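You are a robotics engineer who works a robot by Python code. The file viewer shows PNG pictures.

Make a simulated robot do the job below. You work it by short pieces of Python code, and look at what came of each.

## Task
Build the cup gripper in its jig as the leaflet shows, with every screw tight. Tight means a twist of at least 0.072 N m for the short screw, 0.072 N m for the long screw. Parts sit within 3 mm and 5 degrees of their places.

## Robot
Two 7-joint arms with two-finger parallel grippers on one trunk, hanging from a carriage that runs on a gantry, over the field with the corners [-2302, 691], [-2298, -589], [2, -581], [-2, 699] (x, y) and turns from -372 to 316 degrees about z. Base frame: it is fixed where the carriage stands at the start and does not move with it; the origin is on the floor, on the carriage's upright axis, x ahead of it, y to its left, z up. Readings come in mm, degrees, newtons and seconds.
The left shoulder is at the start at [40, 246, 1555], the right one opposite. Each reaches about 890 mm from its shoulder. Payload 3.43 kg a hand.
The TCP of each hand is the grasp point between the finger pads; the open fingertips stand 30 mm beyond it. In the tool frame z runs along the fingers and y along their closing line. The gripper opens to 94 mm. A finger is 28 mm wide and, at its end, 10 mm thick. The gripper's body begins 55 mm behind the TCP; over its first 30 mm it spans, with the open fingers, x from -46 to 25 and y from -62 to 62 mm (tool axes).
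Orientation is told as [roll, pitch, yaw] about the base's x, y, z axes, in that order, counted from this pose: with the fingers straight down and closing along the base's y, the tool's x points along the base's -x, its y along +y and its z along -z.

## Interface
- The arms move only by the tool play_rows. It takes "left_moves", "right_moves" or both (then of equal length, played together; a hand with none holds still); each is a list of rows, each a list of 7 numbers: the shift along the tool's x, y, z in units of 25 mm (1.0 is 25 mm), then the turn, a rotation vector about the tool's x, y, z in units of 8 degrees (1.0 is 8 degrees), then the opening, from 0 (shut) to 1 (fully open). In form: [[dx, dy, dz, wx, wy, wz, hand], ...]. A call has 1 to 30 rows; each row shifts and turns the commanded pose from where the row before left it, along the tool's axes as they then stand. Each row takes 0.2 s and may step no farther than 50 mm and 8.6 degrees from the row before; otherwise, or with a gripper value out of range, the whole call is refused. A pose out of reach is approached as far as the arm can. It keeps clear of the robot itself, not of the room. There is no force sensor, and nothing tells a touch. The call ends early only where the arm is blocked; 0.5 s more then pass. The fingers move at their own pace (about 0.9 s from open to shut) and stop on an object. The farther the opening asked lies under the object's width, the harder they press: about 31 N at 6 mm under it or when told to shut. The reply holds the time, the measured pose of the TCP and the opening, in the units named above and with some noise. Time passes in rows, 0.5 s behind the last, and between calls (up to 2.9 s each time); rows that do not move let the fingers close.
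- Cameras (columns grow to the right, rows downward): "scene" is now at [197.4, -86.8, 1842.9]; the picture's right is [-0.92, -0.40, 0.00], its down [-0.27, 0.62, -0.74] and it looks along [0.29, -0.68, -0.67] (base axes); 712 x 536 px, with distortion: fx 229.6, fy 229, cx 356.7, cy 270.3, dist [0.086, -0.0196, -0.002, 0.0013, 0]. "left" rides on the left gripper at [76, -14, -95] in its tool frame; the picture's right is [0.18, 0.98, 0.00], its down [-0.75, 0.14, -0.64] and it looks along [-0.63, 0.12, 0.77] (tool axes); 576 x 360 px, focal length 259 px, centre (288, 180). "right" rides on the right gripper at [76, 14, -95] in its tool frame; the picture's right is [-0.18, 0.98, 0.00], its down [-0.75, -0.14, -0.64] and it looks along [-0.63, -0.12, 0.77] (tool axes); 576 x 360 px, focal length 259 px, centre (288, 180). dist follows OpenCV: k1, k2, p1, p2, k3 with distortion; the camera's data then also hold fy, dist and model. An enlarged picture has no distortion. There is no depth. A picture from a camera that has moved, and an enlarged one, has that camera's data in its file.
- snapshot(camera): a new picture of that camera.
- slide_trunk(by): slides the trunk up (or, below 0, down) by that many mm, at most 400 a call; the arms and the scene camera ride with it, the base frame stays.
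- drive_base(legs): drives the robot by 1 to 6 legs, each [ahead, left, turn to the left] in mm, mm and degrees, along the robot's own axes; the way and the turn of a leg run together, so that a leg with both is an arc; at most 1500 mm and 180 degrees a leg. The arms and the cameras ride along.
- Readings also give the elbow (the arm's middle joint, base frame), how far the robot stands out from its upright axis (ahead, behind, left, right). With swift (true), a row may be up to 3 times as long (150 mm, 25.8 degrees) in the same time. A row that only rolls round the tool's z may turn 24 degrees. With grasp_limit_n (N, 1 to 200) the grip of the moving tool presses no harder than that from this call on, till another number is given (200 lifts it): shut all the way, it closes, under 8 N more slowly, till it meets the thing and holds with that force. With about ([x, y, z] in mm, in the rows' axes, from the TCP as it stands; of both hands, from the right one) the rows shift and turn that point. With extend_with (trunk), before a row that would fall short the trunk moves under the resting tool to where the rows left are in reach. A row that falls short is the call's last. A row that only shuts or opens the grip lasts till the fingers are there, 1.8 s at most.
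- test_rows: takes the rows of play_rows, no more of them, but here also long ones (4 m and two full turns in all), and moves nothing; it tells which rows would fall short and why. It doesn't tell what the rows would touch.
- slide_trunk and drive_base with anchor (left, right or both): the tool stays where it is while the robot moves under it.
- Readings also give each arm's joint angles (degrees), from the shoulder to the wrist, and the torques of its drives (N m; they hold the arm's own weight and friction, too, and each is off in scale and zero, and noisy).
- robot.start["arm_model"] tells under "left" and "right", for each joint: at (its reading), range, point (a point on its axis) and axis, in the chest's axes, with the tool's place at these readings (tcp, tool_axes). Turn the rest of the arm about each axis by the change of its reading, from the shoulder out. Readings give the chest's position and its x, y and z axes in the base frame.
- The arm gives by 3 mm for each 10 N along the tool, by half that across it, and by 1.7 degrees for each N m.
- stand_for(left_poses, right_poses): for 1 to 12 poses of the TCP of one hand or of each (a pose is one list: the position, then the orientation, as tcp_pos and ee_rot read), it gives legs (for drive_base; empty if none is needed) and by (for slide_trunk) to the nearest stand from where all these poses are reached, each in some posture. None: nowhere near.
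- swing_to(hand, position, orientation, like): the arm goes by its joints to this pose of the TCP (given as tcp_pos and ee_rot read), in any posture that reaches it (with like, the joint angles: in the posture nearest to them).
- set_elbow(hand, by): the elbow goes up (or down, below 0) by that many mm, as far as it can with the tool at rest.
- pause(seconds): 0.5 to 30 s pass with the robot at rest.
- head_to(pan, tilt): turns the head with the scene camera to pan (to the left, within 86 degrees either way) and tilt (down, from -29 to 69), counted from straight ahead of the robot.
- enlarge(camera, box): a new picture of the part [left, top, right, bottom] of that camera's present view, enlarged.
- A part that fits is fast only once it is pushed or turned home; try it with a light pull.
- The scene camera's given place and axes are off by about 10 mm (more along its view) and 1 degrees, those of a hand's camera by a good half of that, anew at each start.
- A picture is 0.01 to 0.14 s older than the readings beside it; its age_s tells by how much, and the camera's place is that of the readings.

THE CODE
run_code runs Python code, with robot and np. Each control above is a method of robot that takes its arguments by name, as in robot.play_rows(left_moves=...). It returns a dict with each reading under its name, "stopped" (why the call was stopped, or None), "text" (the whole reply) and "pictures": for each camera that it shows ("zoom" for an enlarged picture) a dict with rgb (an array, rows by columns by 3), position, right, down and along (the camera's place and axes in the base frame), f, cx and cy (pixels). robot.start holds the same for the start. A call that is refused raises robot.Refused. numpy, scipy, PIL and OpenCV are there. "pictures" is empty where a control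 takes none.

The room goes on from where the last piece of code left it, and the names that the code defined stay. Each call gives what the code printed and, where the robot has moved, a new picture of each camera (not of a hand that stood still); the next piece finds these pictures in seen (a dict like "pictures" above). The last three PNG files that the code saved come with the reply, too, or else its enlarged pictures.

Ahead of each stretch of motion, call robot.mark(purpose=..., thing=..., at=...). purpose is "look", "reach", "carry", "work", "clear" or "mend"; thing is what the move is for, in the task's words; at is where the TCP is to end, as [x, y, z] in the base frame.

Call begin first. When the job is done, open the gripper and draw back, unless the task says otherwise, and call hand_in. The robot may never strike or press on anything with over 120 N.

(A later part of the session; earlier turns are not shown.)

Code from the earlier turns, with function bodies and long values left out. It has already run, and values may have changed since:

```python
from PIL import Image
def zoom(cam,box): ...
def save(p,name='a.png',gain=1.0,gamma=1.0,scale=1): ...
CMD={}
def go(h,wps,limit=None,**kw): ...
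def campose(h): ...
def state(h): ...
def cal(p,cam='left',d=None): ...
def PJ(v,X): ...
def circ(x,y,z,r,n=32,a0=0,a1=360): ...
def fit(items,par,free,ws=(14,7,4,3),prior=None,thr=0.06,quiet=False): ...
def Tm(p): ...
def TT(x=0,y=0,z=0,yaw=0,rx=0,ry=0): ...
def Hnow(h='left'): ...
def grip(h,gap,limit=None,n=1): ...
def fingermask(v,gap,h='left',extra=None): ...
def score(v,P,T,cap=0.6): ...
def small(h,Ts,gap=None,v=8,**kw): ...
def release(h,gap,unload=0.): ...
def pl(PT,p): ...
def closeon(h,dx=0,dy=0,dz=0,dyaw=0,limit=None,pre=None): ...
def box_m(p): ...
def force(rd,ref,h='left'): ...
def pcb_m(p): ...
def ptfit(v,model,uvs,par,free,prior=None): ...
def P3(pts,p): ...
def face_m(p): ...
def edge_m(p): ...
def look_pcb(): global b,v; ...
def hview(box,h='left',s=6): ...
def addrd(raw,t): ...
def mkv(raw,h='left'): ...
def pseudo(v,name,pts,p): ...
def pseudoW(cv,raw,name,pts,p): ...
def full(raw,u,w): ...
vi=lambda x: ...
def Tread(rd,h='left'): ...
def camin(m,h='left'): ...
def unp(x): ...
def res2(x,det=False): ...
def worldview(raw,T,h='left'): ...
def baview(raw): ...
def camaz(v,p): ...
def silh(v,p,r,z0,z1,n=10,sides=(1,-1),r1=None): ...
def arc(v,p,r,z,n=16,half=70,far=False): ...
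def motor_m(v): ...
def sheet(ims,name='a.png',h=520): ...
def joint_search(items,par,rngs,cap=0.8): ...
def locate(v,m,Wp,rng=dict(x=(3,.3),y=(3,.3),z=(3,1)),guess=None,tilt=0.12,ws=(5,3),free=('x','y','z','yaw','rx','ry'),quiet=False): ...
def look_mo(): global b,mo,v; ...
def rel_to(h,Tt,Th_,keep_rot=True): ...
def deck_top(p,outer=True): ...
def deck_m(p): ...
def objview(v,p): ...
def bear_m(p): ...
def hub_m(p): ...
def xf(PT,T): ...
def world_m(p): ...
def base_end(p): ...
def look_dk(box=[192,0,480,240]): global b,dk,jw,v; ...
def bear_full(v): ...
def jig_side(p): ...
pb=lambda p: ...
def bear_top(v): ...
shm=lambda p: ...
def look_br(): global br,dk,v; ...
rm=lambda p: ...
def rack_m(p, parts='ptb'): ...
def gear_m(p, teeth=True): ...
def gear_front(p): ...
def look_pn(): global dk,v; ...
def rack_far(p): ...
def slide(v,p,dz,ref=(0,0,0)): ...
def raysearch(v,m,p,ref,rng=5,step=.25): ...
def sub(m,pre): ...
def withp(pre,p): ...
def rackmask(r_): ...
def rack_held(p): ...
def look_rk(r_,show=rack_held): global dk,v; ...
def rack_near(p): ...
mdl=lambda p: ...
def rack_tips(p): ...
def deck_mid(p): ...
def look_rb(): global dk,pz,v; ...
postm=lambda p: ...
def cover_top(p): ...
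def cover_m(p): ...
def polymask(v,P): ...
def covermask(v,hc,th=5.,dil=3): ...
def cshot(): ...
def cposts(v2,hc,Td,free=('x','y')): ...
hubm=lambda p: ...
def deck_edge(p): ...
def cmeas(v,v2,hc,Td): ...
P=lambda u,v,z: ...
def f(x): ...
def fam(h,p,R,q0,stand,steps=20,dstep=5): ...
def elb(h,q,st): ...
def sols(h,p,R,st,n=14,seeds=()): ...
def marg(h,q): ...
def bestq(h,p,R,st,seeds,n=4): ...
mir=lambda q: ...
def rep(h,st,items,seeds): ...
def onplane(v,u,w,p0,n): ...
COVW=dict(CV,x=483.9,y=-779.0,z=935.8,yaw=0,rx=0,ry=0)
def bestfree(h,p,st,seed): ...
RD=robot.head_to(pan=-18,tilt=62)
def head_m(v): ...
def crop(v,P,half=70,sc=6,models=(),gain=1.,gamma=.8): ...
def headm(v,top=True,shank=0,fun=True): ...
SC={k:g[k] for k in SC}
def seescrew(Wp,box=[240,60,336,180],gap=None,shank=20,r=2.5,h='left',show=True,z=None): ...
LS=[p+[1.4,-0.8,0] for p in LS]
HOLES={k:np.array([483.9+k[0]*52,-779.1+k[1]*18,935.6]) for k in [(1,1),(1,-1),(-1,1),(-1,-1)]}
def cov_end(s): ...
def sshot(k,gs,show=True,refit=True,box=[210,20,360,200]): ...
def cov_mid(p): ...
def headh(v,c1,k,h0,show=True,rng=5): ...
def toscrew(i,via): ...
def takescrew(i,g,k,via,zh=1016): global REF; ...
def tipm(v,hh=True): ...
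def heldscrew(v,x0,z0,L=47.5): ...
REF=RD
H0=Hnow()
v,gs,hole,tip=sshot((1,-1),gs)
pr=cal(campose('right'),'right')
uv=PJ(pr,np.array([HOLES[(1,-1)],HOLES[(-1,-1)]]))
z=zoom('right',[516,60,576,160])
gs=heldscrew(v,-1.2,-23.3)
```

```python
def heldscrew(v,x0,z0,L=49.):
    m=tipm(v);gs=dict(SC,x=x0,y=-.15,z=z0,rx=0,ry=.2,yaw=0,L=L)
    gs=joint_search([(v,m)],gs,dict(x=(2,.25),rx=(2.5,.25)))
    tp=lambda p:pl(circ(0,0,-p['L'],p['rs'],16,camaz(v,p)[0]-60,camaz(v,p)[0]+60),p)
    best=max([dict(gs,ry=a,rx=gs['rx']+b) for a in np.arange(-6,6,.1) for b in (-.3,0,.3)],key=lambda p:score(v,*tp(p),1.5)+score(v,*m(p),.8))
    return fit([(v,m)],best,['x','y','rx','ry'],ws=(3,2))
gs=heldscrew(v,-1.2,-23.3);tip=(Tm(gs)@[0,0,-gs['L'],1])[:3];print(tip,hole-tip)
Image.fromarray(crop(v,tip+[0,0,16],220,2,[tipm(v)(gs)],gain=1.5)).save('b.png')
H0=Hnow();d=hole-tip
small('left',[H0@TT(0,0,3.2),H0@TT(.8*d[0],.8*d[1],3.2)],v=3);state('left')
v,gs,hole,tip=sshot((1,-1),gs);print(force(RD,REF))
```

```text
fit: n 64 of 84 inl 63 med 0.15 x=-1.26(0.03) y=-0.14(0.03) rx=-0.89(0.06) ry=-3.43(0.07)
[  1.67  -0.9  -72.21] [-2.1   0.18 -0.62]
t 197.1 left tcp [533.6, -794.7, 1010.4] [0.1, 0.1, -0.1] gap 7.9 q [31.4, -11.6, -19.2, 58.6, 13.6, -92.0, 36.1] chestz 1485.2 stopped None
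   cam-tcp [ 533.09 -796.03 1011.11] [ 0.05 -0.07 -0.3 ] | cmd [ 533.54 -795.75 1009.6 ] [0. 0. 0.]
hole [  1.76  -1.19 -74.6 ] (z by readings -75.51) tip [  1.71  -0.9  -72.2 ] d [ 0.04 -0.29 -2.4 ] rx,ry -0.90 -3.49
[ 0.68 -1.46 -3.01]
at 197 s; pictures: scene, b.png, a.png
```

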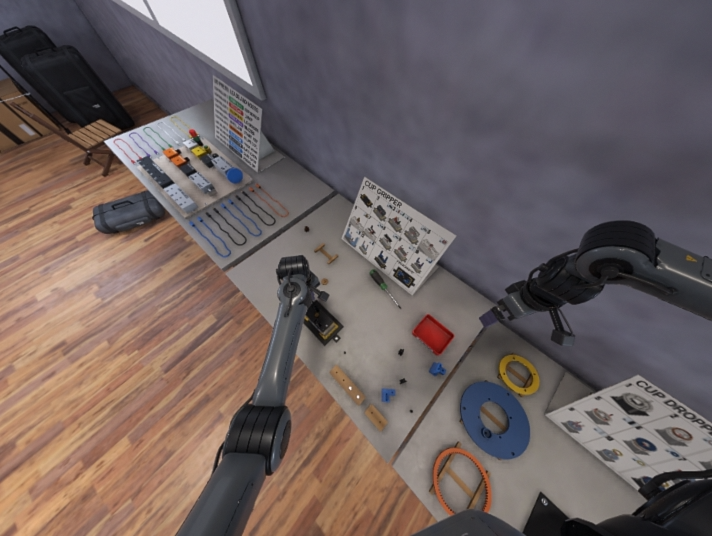

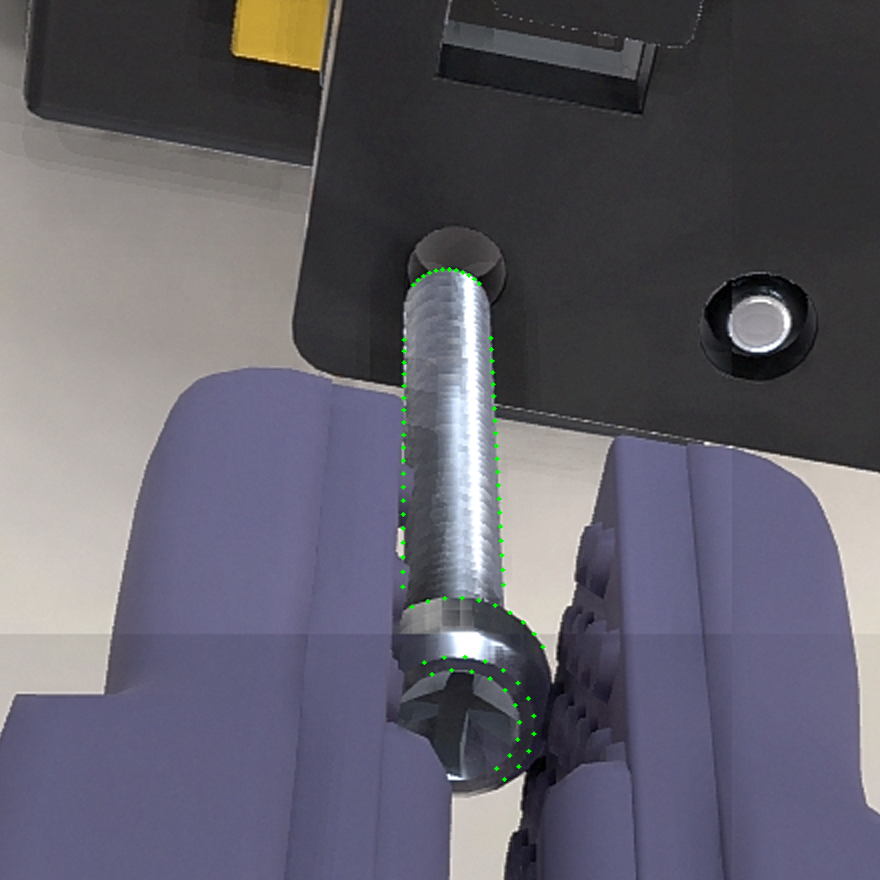

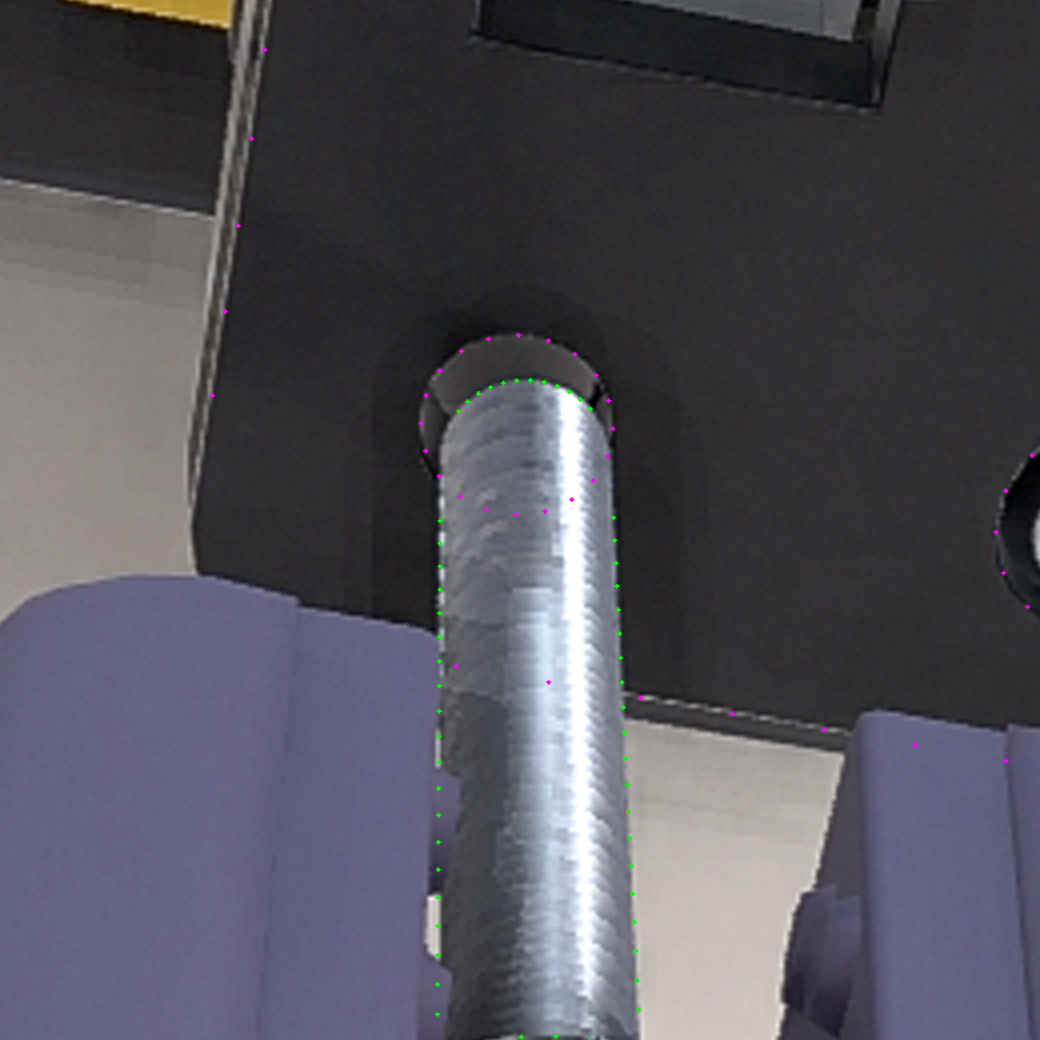

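```python
small('left',Hnow()@TT(0.0,-0.15,-4.0),v=3);state('left')
v,gs,hole,tip=sshot((1,-1),gs);print(force(RD,REF))
```

```text
t 197.9 left tcp [531.5, -796.2, 1006.2] [0.1, 0.1, -0.2] gap 7.9 q [31.4, -11.7, -19.0, 57.9, 13.5, -91.3, 36.1] chestz 1485.3 stopped None
   cam-tcp [ 533.47 -794.89 1006.46] [-0.   -0.12 -0.29] | cmd [ 533.54 -795.9  1005.6 ] [0. 0. 0.]
hole [  1.96  -1.14 -70.6 ] (z by readings -70.87) tip [  1.83  -0.86 -72.2 ] d [ 0.13 -0.27  1.6 ] rx,ry -0.85 -3.62
[ 0.48 -1.21 -3.44]
at 198 s; pictures: scene, left, a.png
```

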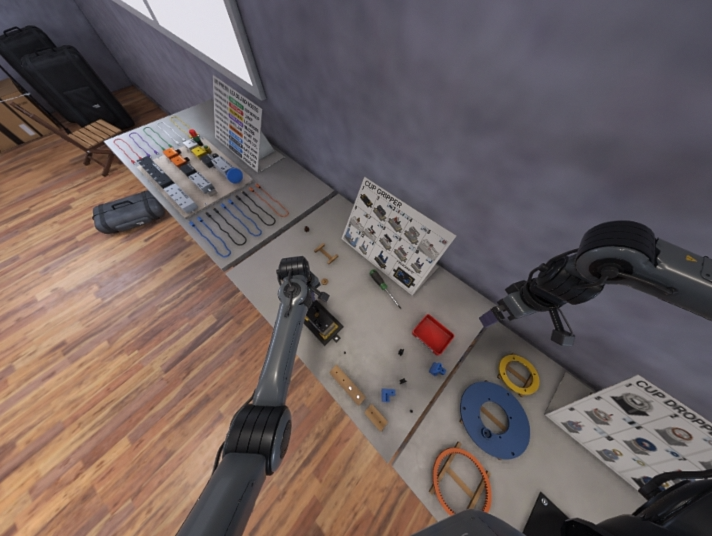

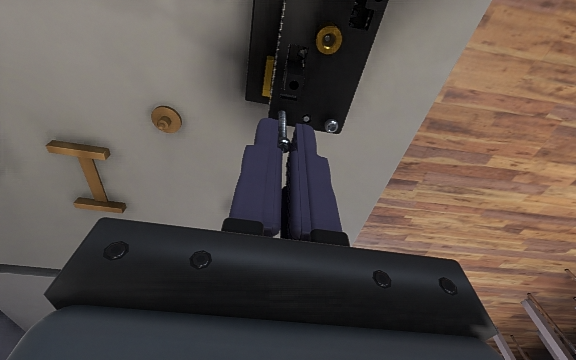

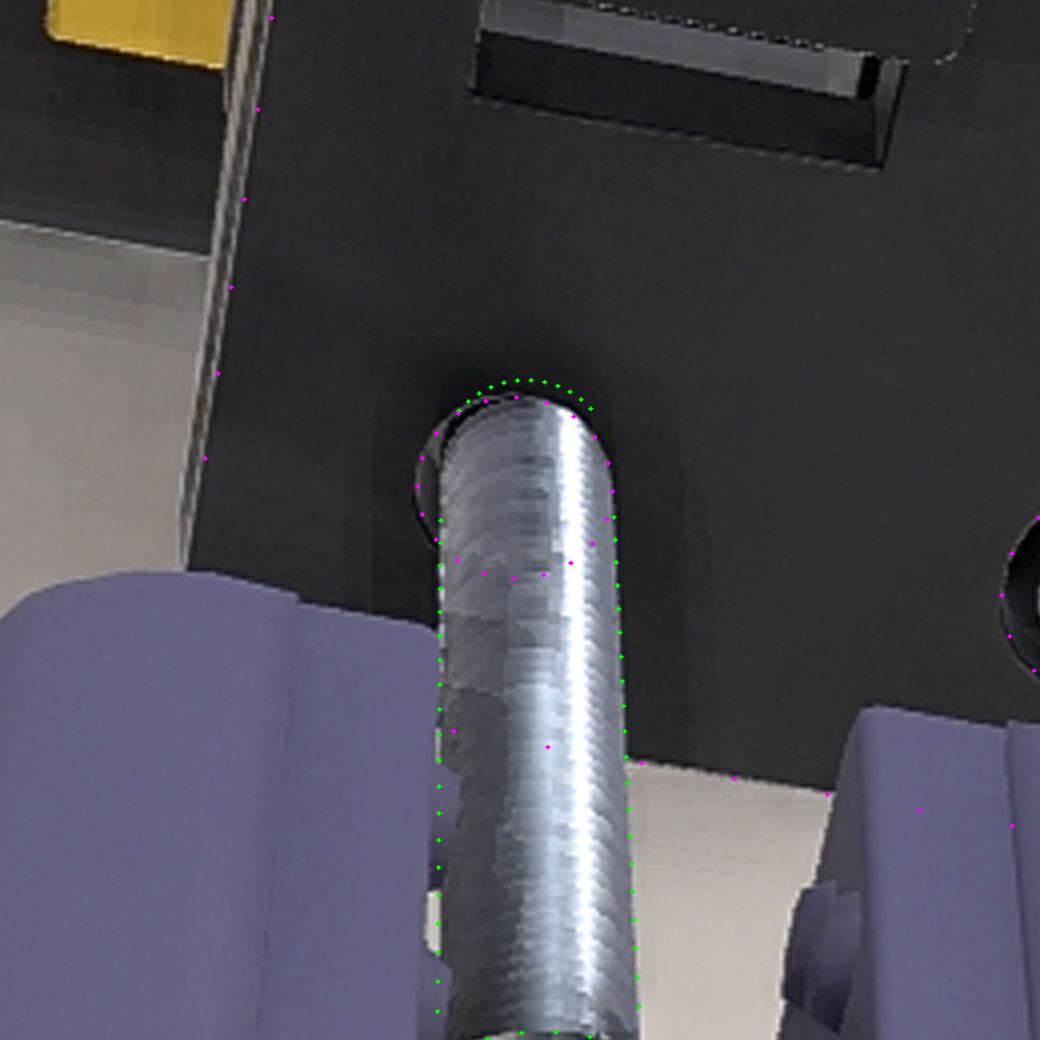

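```python
def feed(k,gs,hole,gain=.8):
    ref=RD;H0=Hnow();dx,dy=gain*(hole[0]-gs['x']),gain*(hole[1]-gs['y']);dz=hole[2]+34.3
    small('left',[H0@TT(dx,dy,-6),H0@TT(dx,dy,dz)],v=7,grasp_limit_n=10);state('left');F=force(RD,ref);print('F',F)
    v=hview([240,100,336,190]);g2=fit([(v,tipm(v))],dict(gs,L=12,rx=0,ry=0),['x','y'],ws=(4,2));save(v,'b.png',gain=1.3,gamma=.8,scale=1.5)
    return F,g2
F,g2=feed((1,-1),gs,hole)
if abs(F[2])<3 and abs(g2['x']-gs['x'])<.6:
    robot.mark(purpose='clear',thing='long screw',at=[536,-797,998])
    release('left',18)
    v=hview([220,60,400,190]);v['mask']=fingermask(v,18)
    c1=locate(v,cov_end(1),COVW,free=('x','y','z','yaw'));p=headh(v,c1,(1,-1),7,rng=3);p=headh(v,c1,(1,1),7,rng=3,show=False)
```

```text
t 199.7 left tcp [534.2, -795.5, 970.1] [0.1, 0.1, -0.2] gap 8.3 q [32.7, -12.8, -17.1, 49.9, 12.5, -84.6, 36.1] chestz 1485.3 stopped None
   cam-tcp [ 535.67 -795.59  970.44] [-0.06 -0.12 -0.3 ] | cmd [ 536.12 -796.7   969.3 ] [0. 0. 0.]
F [0.4  0.81 1.14]
fit: n 39 of 84 inl 33 med 0.25 x=-1.21(0.04) y=-0.11(0.03)
t 200.4 left tcp [534.2, -795.6, 970.2] [0.1, 0.0, -0.2] gap 18.5 q [32.7, -12.8, -17.1, 49.9, 12.5, -84.6, 36.1] chestz 1485.3 stopped None
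fit: n 40 of 98 inl 33 med 0.15 x=-52.19(0.08) y=17.20(0.06) z=-34.00(0.10) yaw=0.52(0.10)
fit: n 57 of 76 inl 55 med 0.24 h=6.93(0.04) dy=-0.62(0.02)
fit: n 25 of 76 inl 25 med 0.18 h=6.91(0.06) dy=-0.70(0.04)
at 200 s; pictures: scene, left, b.png, a.png
```

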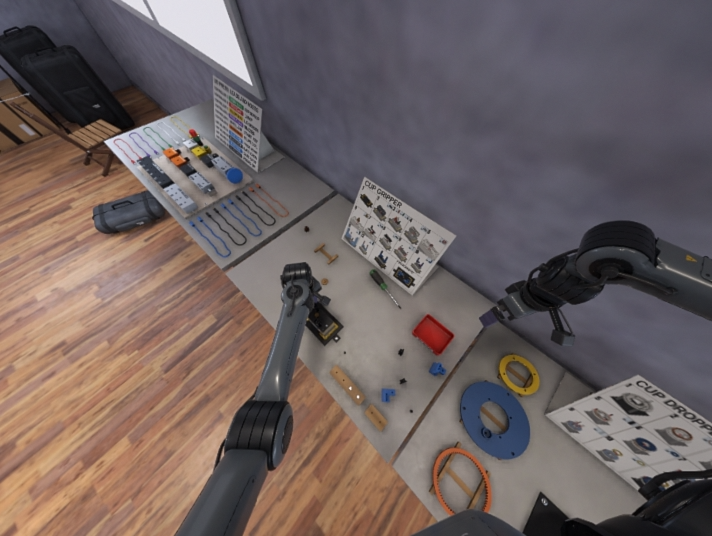

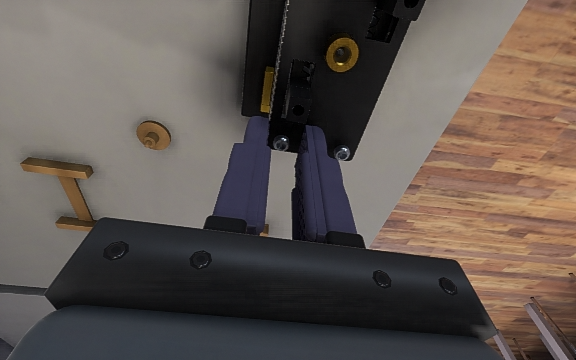

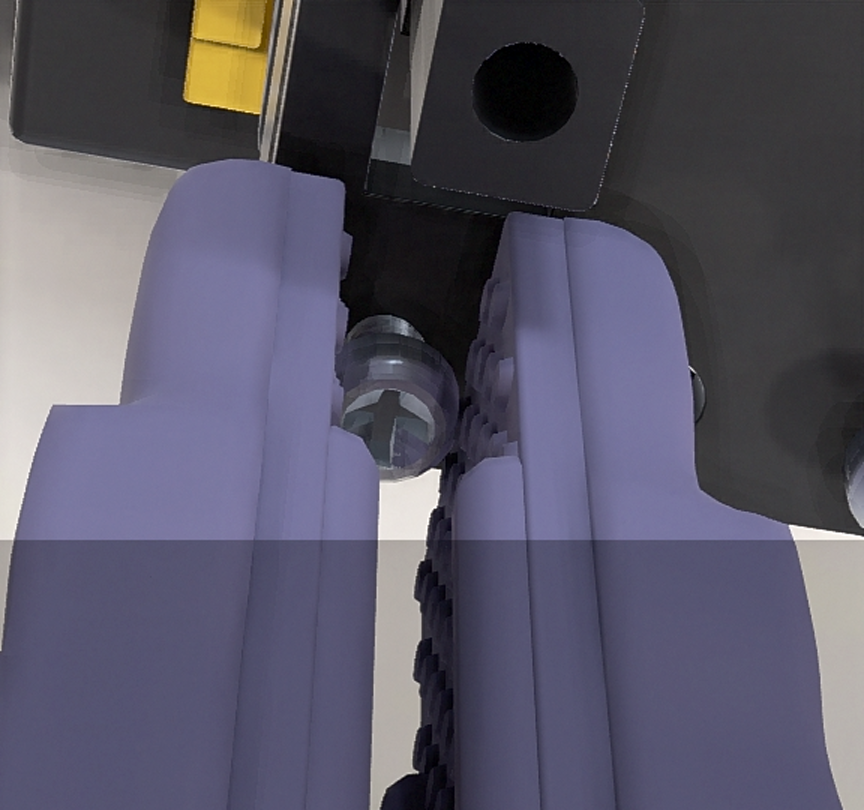

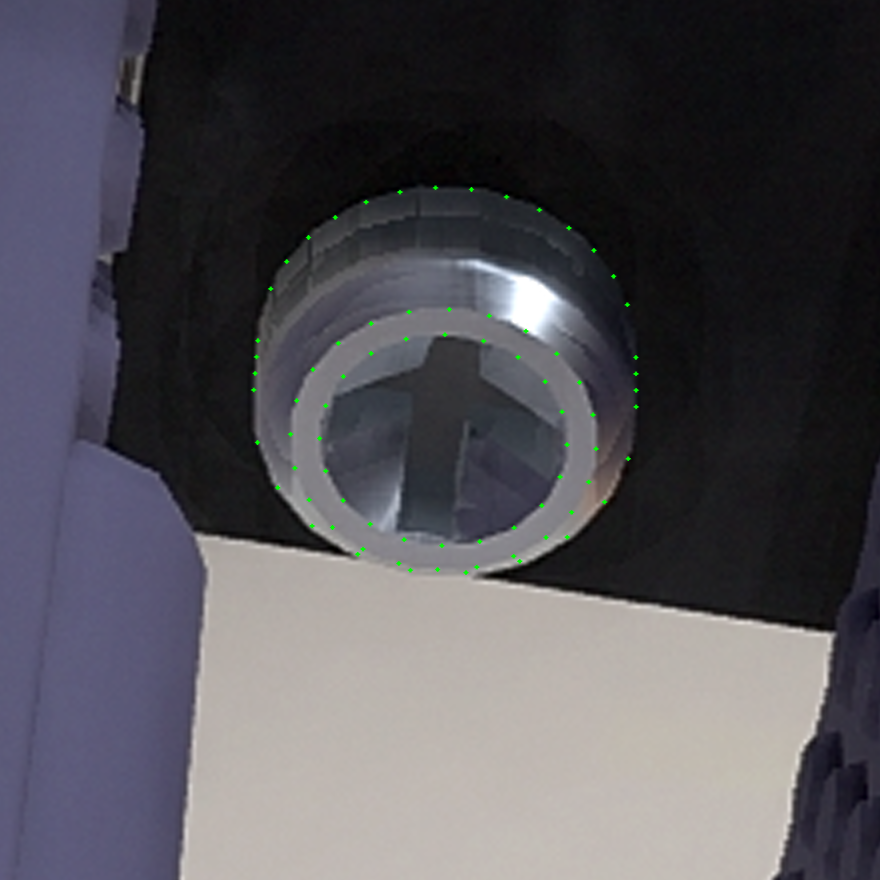

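```python
v,g=toscrew(2,[(505,-785,1004),(340,-725,995)])
```

```text
t 203.3 left tcp [235.9, -699.9, 927.2] [0.0, 0.0, -0.2] gap 25.7 q [-4.5, 6.5, -53.1, 98.3, 25.0, -90.5, 55.7] chestz 1485.3 stopped None
   cam-tcp [ 237.19 -700.47  926.38] [-0.01 -0.07 -0.34] | cmd [ 236.7 -700.9  926. ] [0. 0. 0.]
fit: n 81 of 100 inl 80 med 0.15 x=-0.79(0.02) y=-0.07(0.02)
   z -22.98 world [ 236.4 -700.5  903.4]
at 203 s; pictures: scene, left, a.png
```

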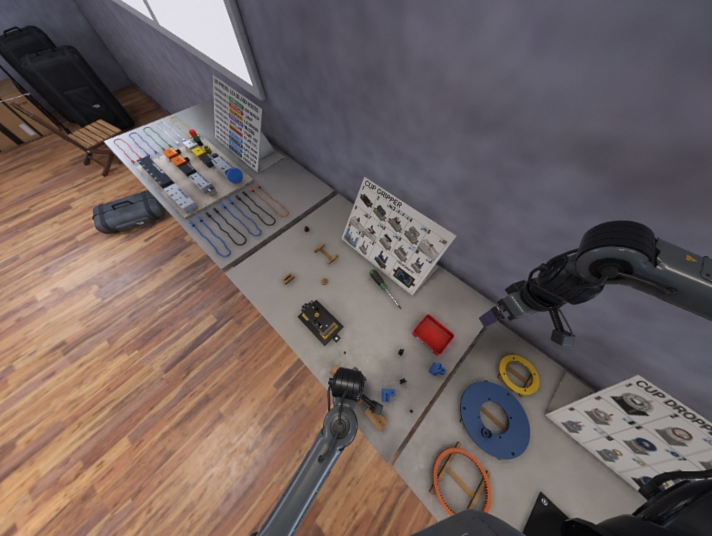

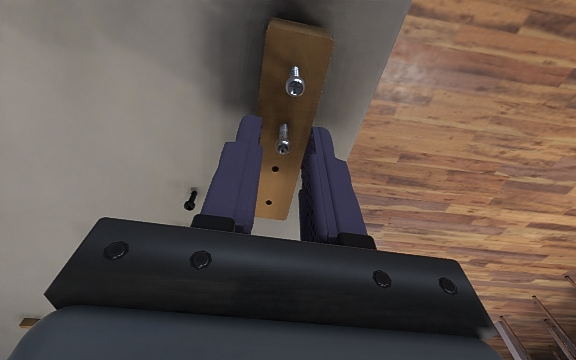

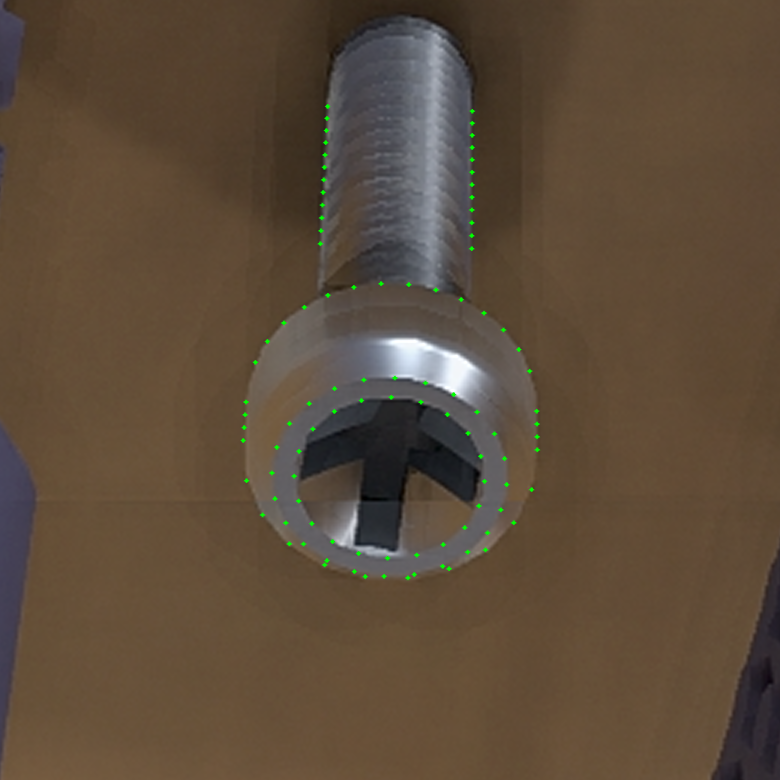

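```python
def takescrew(i,g,k,via,zh=1017):
    global REF
    REF=RD
    if abs(g['y'])<.4: grip('left',0,limit=200)
    else: closeon('left',0,0.85*g['y'],min(0,g['z']+23.6),limit=200)
    print('F',force(RD,REF));assert 7<RD['left_finger_gap']<9.5
    zz=LS[i][2]-(RD['left_tcp_pos'][2]+state('left')[0][2])/2;print('z',zz)
    hp=HOLES[k];robot.mark(purpose='carry',thing='long screw',at=[hp[0],hp[1],970])
    p0=CMD['left'][0];tx,ty=hp[0]-g['x']-.5,hp[1]-.6
    wps=[((p0[0],p0[1],p0[2]+38),0,None,13)]+[(p,0,None,45) for p in via]+[((tx,ty,zh+10),0,None,30),((tx,ty,zh),0,None,10)]
    assert go('left',wps);state('left')
    v=hview([230,60,350,200]);gs=heldscrew(v,g['x'],zz)
    return sshot(k,gs,box=[200,40,392,220])
v,gs,hole,tip=takescrew(2,g,(-1,-1),[(290,-728,1018),(395,-780,1030)])
```

```text
t 204.1 left tcp [235.9, -700.1, 927.4] [0.0, -0.2, 0.2] gap 7.6 q [-4.5, 6.5, -53.2, 98.3, 25.3, -90.5, 56.0] chestz 1485.3 stopped None
F [-0.58 -0.27  1.03]
   cam-tcp [ 237.03 -699.68  927.37] [-0.02 -0.06  0.27] | cmd [ 236.7 -700.9  926. ] [0. 0. 0.]
z -23.987366579404238
t 206.8 left tcp [432.1, -795.3, 1017.4] [0.0, -0.1, 0.2] gap 7.6 q [19.6, -8.9, -32.4, 77.8, 19.5, -99.6, 41.9] chestz 1485.3 stopped None
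   cam-tcp [ 433.26 -796.5  1017.21] [-0.01 -0.08  0.31] | cmd [ 432.19 -797.7  1017.  ] [0. 0. 0.]
fit: n 64 of 84 inl 63 med 0.19 x=-0.25(0.04) y=-0.06(0.03) rx=-0.23(0.06) ry=-0.05(0.07)
hole [ -1.06  -0.74 -81.83] (z by readings -81.61) tip [ -0.21  -0.26 -72.99] d [-0.85 -0.48 -8.85] rx,ry -0.24 -0.03
at 207 s; pictures: scene, left, a.png
```

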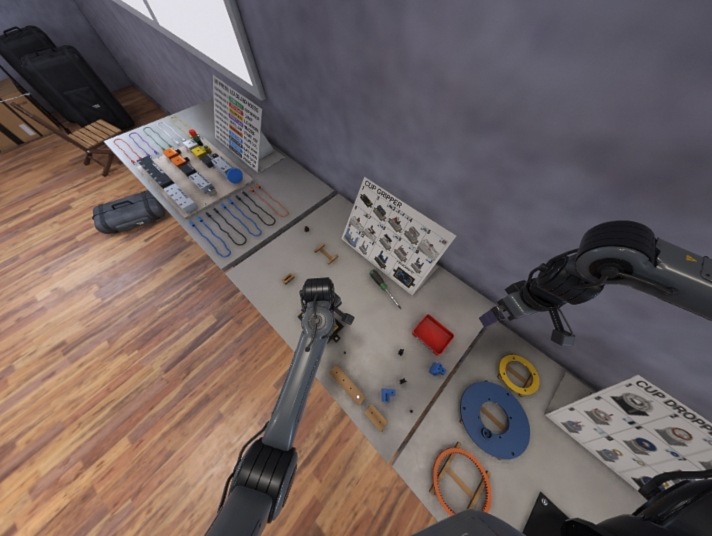

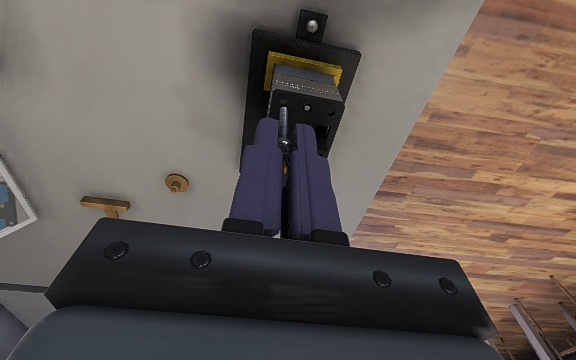

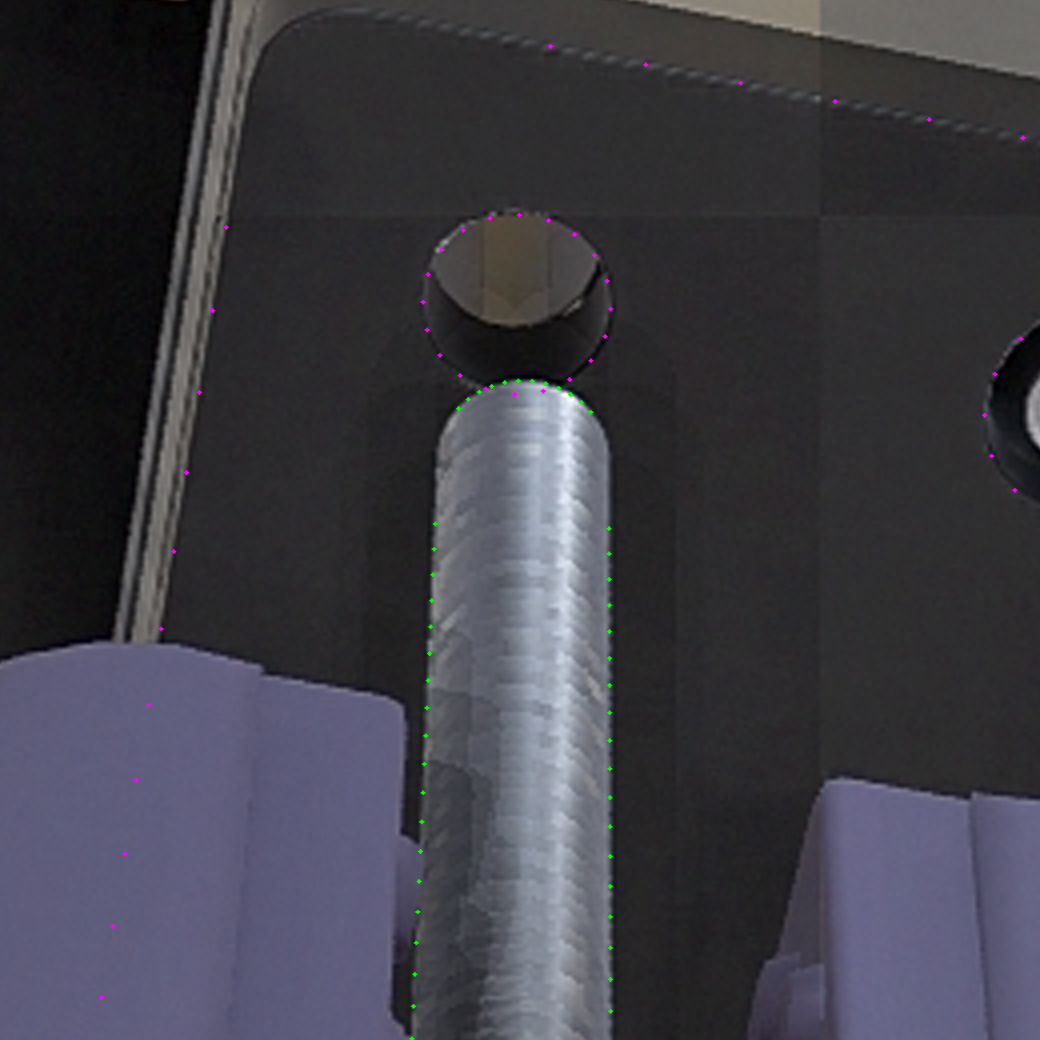

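```python
def homein(k,gs,hole,tip,n=4,box=[200,40,392,220]):
    global REF
    for i in range(n):
        d=hole-tip;e=np.hypot(d[0],d[1]);h=-d[2]
        if h<-1.0: print('IN');return True,gs,hole,tip
        if e<0.55 and h<4:
            REF=RD;small('left',Hnow()@TT(.5*d[0],.5*d[1],-(h+2.0)),v=3);v,gs,hole,tip=sshot(k,gs,box=box);print('F',force(RD,REF))
            return (hole-tip)[2]>.6,gs,hole,tip
        small('left',Hnow()@TT(.7*d[0],.7*d[1],min(0,2.5-h) if h>1.5 else 1.0),v=5);v,gs,hole,tip=sshot(k,gs,box=box)
    return False,gs,hole,tip
ok,gs,hole,tip=homein((-1,-1),gs,hole,tip,3);print(ok)
```

```text
t 207.8 left tcp [429.9, -795.0, 1011.7] [0.0, -0.2, 0.2] gap 7.6 q [19.2, -9.0, -32.4, 77.2, 19.5, -98.6, 41.9] chestz 1485.3 stopped None
hole [  0.86  -0.63 -75.87] (z by readings -75.80) tip [ -0.2   -0.25 -72.99] d [ 1.07 -0.37 -2.88] rx,ry -0.22 -0.04
t 208.4 left tcp [429.4, -796.1, 1010.5] [0.0, -0.2, 0.2] gap 7.6 q [19.4, -9.2, -32.3, 76.9, 19.5, -98.5, 41.9] chestz 1485.3 stopped None
hole [  0.22   0.22 -75.67] (z by readings -75.52) tip [ -0.2   -0.26 -72.99] d [ 0.42  0.48 -2.68] rx,ry -0.23 -0.05
t 208.7 left tcp [429.3, -796.0, 1010.5] [0.0, -0.2, 0.2] gap 7.6 q [19.4, -9.2, -32.3, 76.9, 19.5, -98.5, 41.9] chestz 1485.3 stopped None
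hole [  0.17   0.29 -75.77] (z by readings -75.52) tip [ -0.2   -0.25 -72.99] d [ 0.37  0.55 -2.78] rx,ry -0.22 -0.05
False
at 209 s; pictures: scene, left, a.png
```

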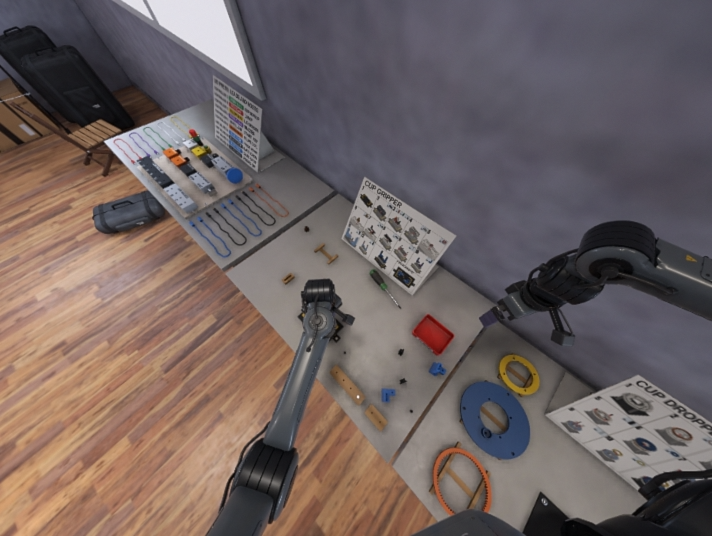

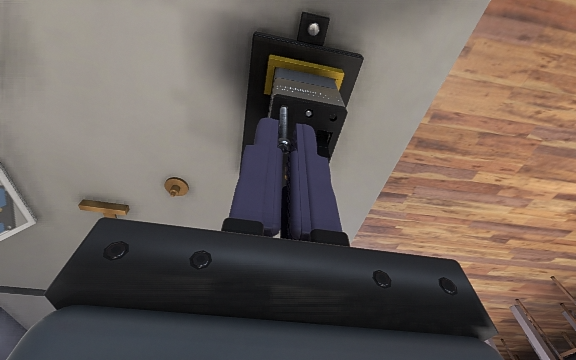

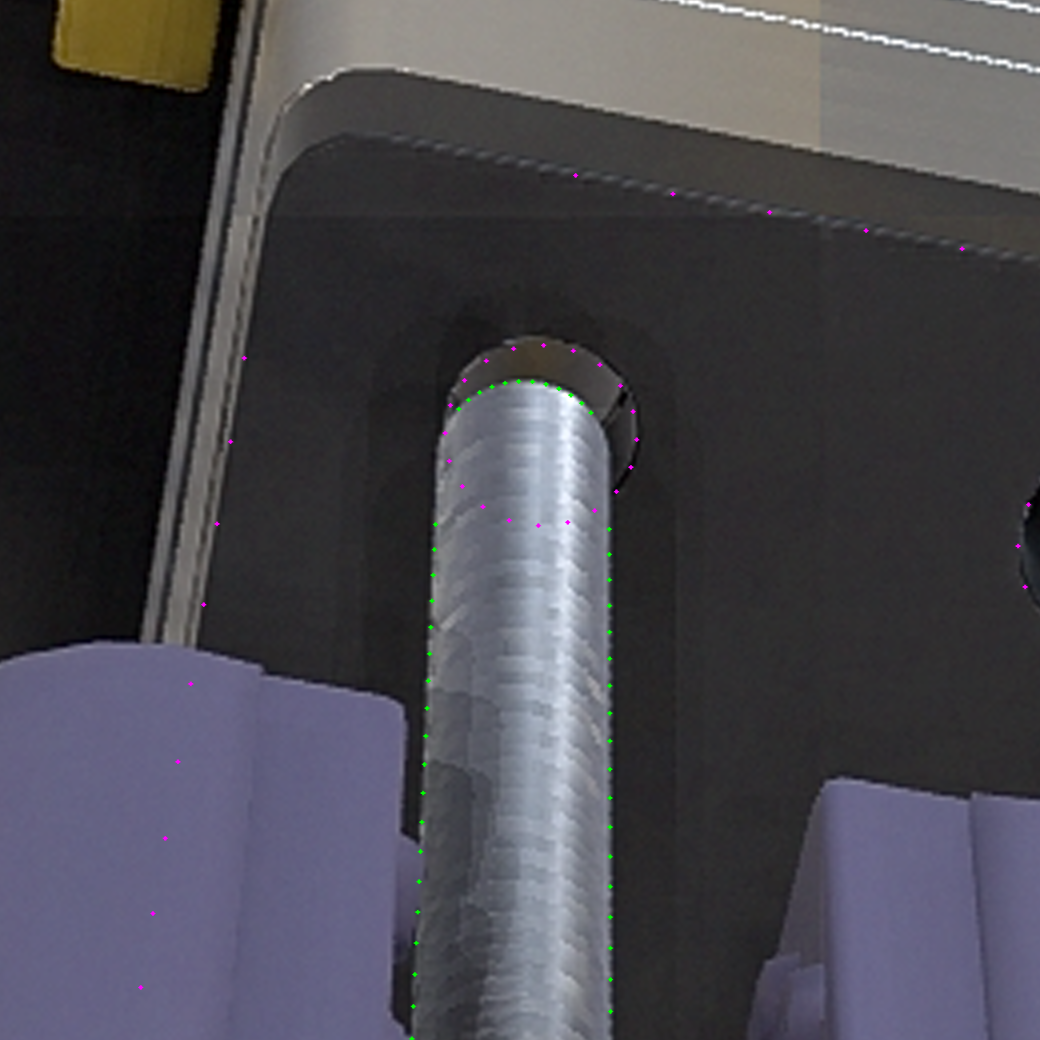

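```python
REF=RD;small('left',Hnow()@TT(-0.1,0.1,-4.4),v=3);k=(-1,-1);v,gs,hole,tip=sshot(k,gs,box=[200,40,392,220]);F=force(RD,REF);print('F',F)
def feedrel(k,gs,hole):
    F,g2=feed(k,gs,hole)
    if abs(F[2])<3 and abs(g2['x']-gs['x'])<.6:
        robot.mark(purpose='clear',thing='long screw',at=[HOLES[k][0],HOLES[k][1],998])
        release('left',18)
        v=hview([200,80,392,220]);v['mask']=fingermask(v,18)
        c1=locate(v,cov_end(k[0]),COVW,free=('x','y','z','yaw'));p=headh(v,c1,k,7,rng=3)
if (hole-tip)[2]>0.8 and F[2]<3: feedrel(k,gs,hole)
```

```text
t 209.5 left tcp [430.7, -795.8, 1007.6] [0.0, -0.1, 0.2] gap 7.6 q [19.3, -9.3, -32.1, 76.2, 19.4, -97.8, 41.8] chestz 1485.3 stopped None
hole [  0.13   0.23 -71.46] (z by readings -70.92) tip [ -0.25  -0.27 -72.99] d [0.38 0.5  1.53] rx,ry -0.24 0.02
F [-0.26  0.64 -0.36]
t 211.8 left tcp [431.8, -796.5, 969.0] [0.0, -0.1, 0.2] gap 8.4 q [18.4, -9.9, -28.0, 70.9, 5.1, -91.7, 52.3] chestz 1485.6 stopped None
   cam-tcp [ 432.57 -795.82  969.58] [ 0.02 -0.13  0.19] | cmd [ 432.83 -797.62  968.53] [0. 0. 0.]
F [-0.47 -0.99 -0.03]
fit: n 56 of 84 inl 46 med 0.47 x=-0.23(0.06) y=0.11(0.03)
t 212.7 left tcp [432.0, -796.5, 969.1] [0.0, -0.1, 0.2] gap 18.0 q [18.4, -9.9, -28.0, 70.9, 5.1, -91.7, 52.3] chestz 1485.6 stopped None
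fit: n 34 of 98 inl 32 med 0.27 x=52.57(0.16) y=19.32(0.16) z=-36.94(0.28) yaw=0.35(0.13)
fit: n 29 of 76 inl 23 med 0.52 h=6.03(0.10) dy=-0.39(0.04)
at 213 s; pictures: scene, left, b.png, a.png
```

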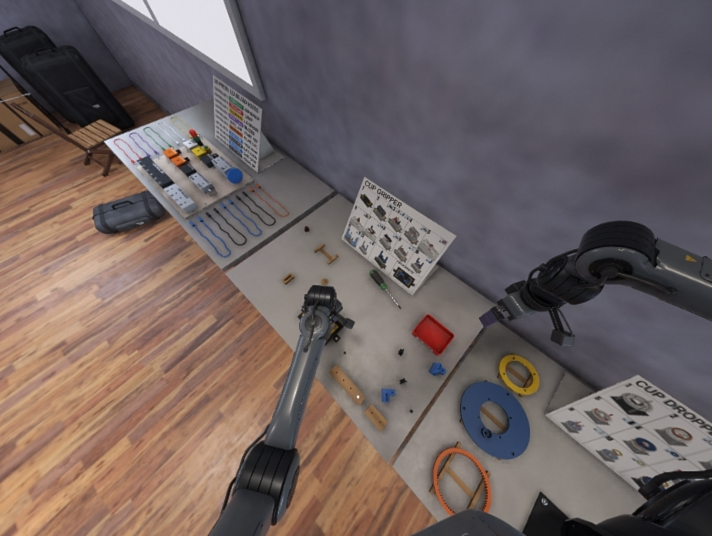

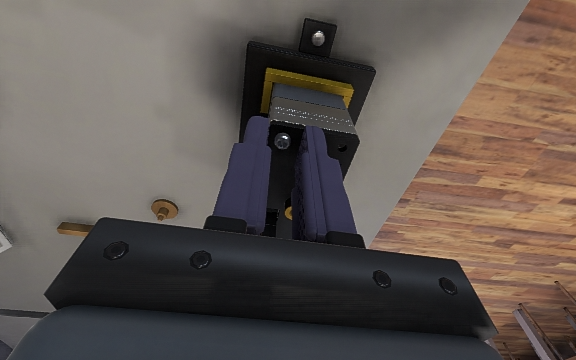

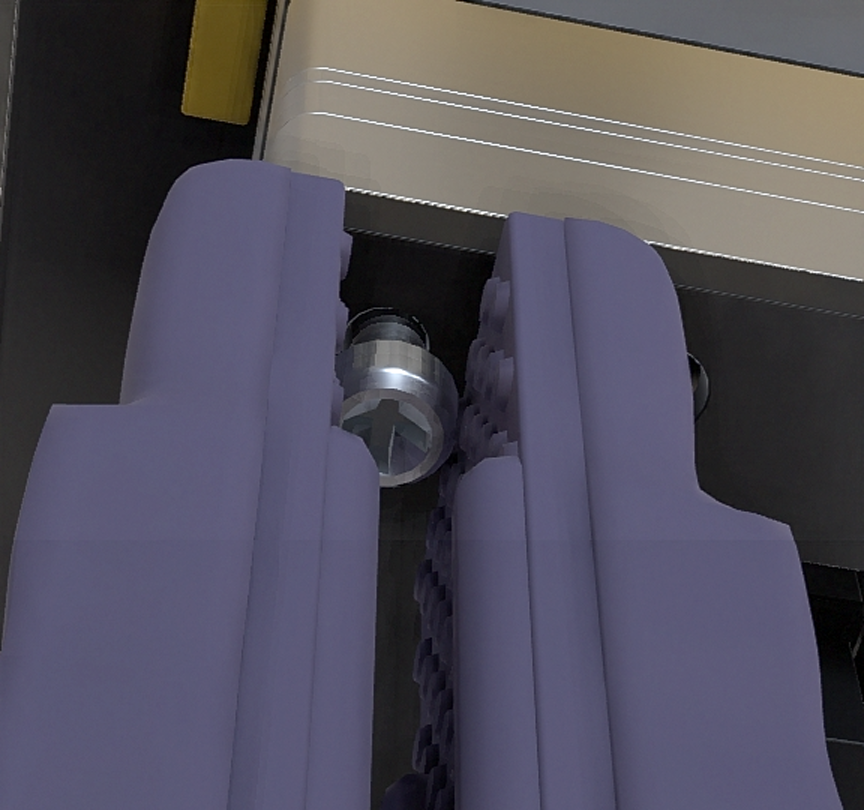

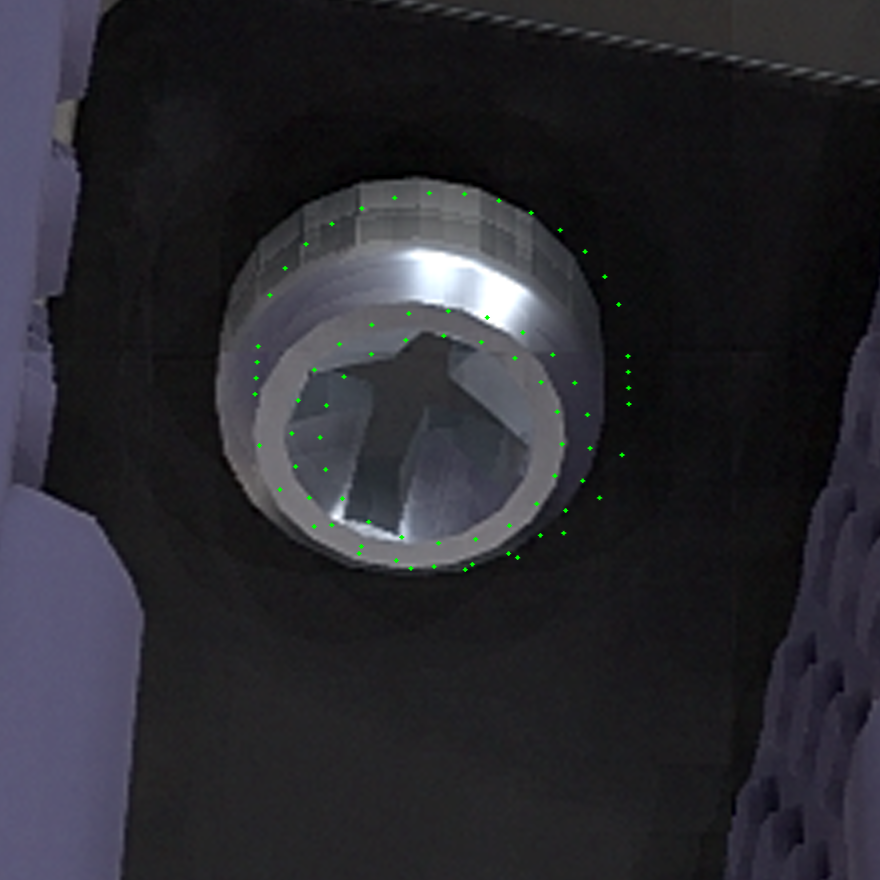

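```python
v,g=toscrew(3,[(300,-735,990)])
```

```text
t 215.5 left tcp [200.0, -698.2, 926.6] [0.0, -0.2, 0.2] gap 26.2 q [-5.8, 8.5, -54.6, 100.6, 6.9, -90.2, 76.0] chestz 1486.1 stopped None
   cam-tcp [ 202.2  -698.81  926.5 ] [-0.04 -0.16  0.27] | cmd [ 202.7 -700.8  926. ] [0. 0. 0.]
fit: n 85 of 100 inl 84 med 0.14 x=0.53(0.02) y=-1.89(0.01)
   z -23.10 world [ 202.8 -700.7  903.4]
at 216 s; pictures: scene, left, a.png
```

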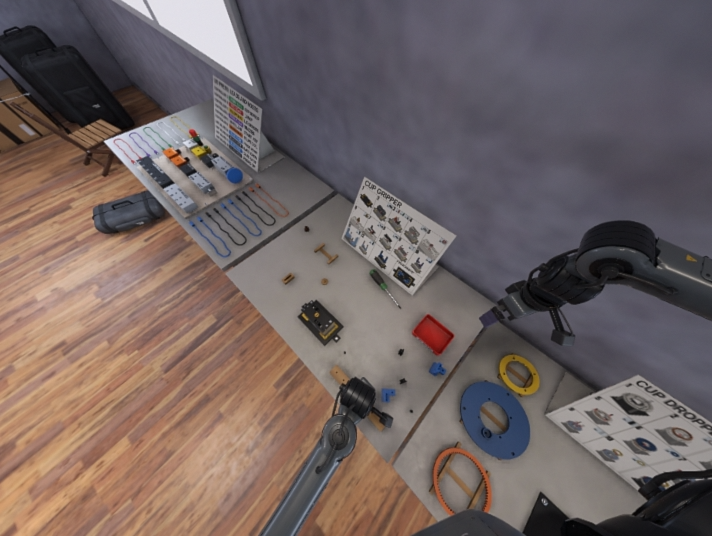

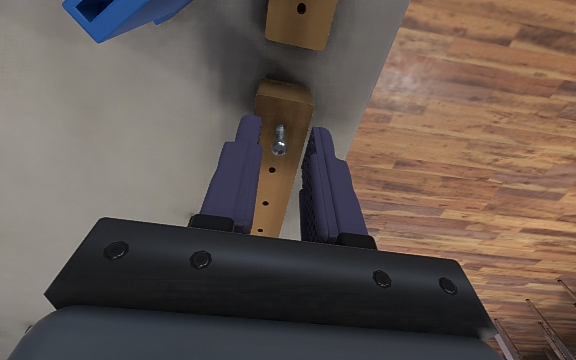

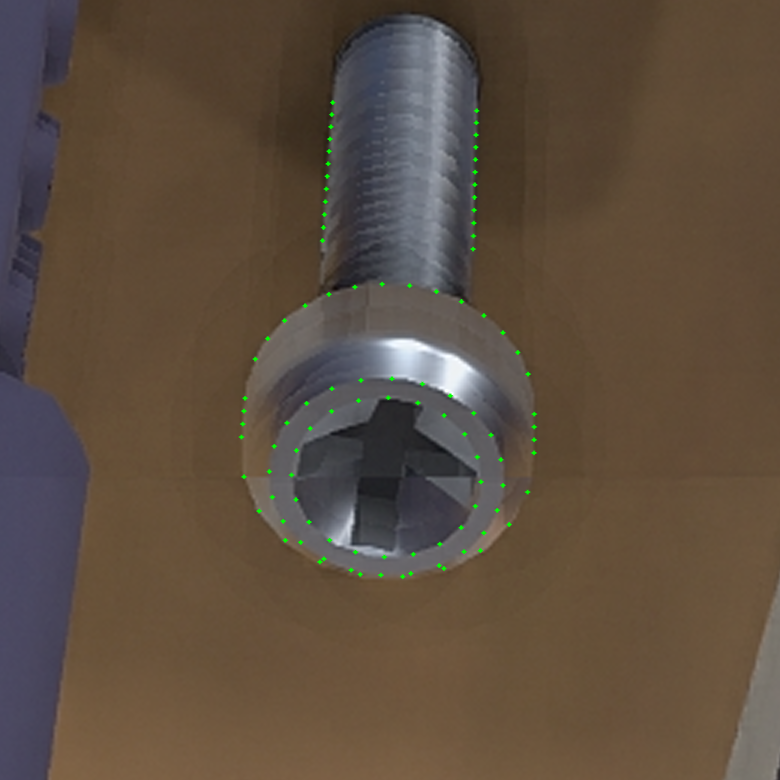

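```python
k=(-1,1)
v,gs,hole,tip=takescrew(3,g,k,[(260,-716,1018),(395,-752,1030)])
```

```text
t 216.4 left tcp [202.0, -701.5, 926.1] [-0.1, -0.2, 0.2] gap 7.9 q [-5.6, 8.2, -54.6, 100.2, 6.9, -90.3, 75.9] chestz 1486.1 stopped None
F [0.68 0.28 1.02]
   cam-tcp [ 203.06 -701.26  926.62] [-0.12 -0.11  0.1 ] | cmd [ 202.7  -702.41  926.  ] [0. 0. 0.]
z -22.960819981101054
t 219.5 left tcp [428.8, -761.1, 1019.3] [-0.1, -0.2, 0.2] gap 7.9 q [14.1, -6.4, -27.1, 86.0, 4.0, -101.5, 51.6] chestz 1486.1 stopped None
   cam-tcp [ 430.76 -761.44 1018.77] [-0.03 -0.06  0.16] | cmd [ 430.87 -761.7  1017.  ] [0. 0. 0.]
fit: n 72 of 84 inl 71 med 0.10 x=-0.37(0.04) y=-0.18(0.03) rx=0.82(0.06) ry=-0.62(0.07)
hole [  1.45   0.72 -83.18] (z by readings -83.18) tip [  0.16   0.53 -71.95] d [  1.29   0.2  -11.22] rx,ry 0.84 -0.62
at 219 s; pictures: scene, left, a.png
```

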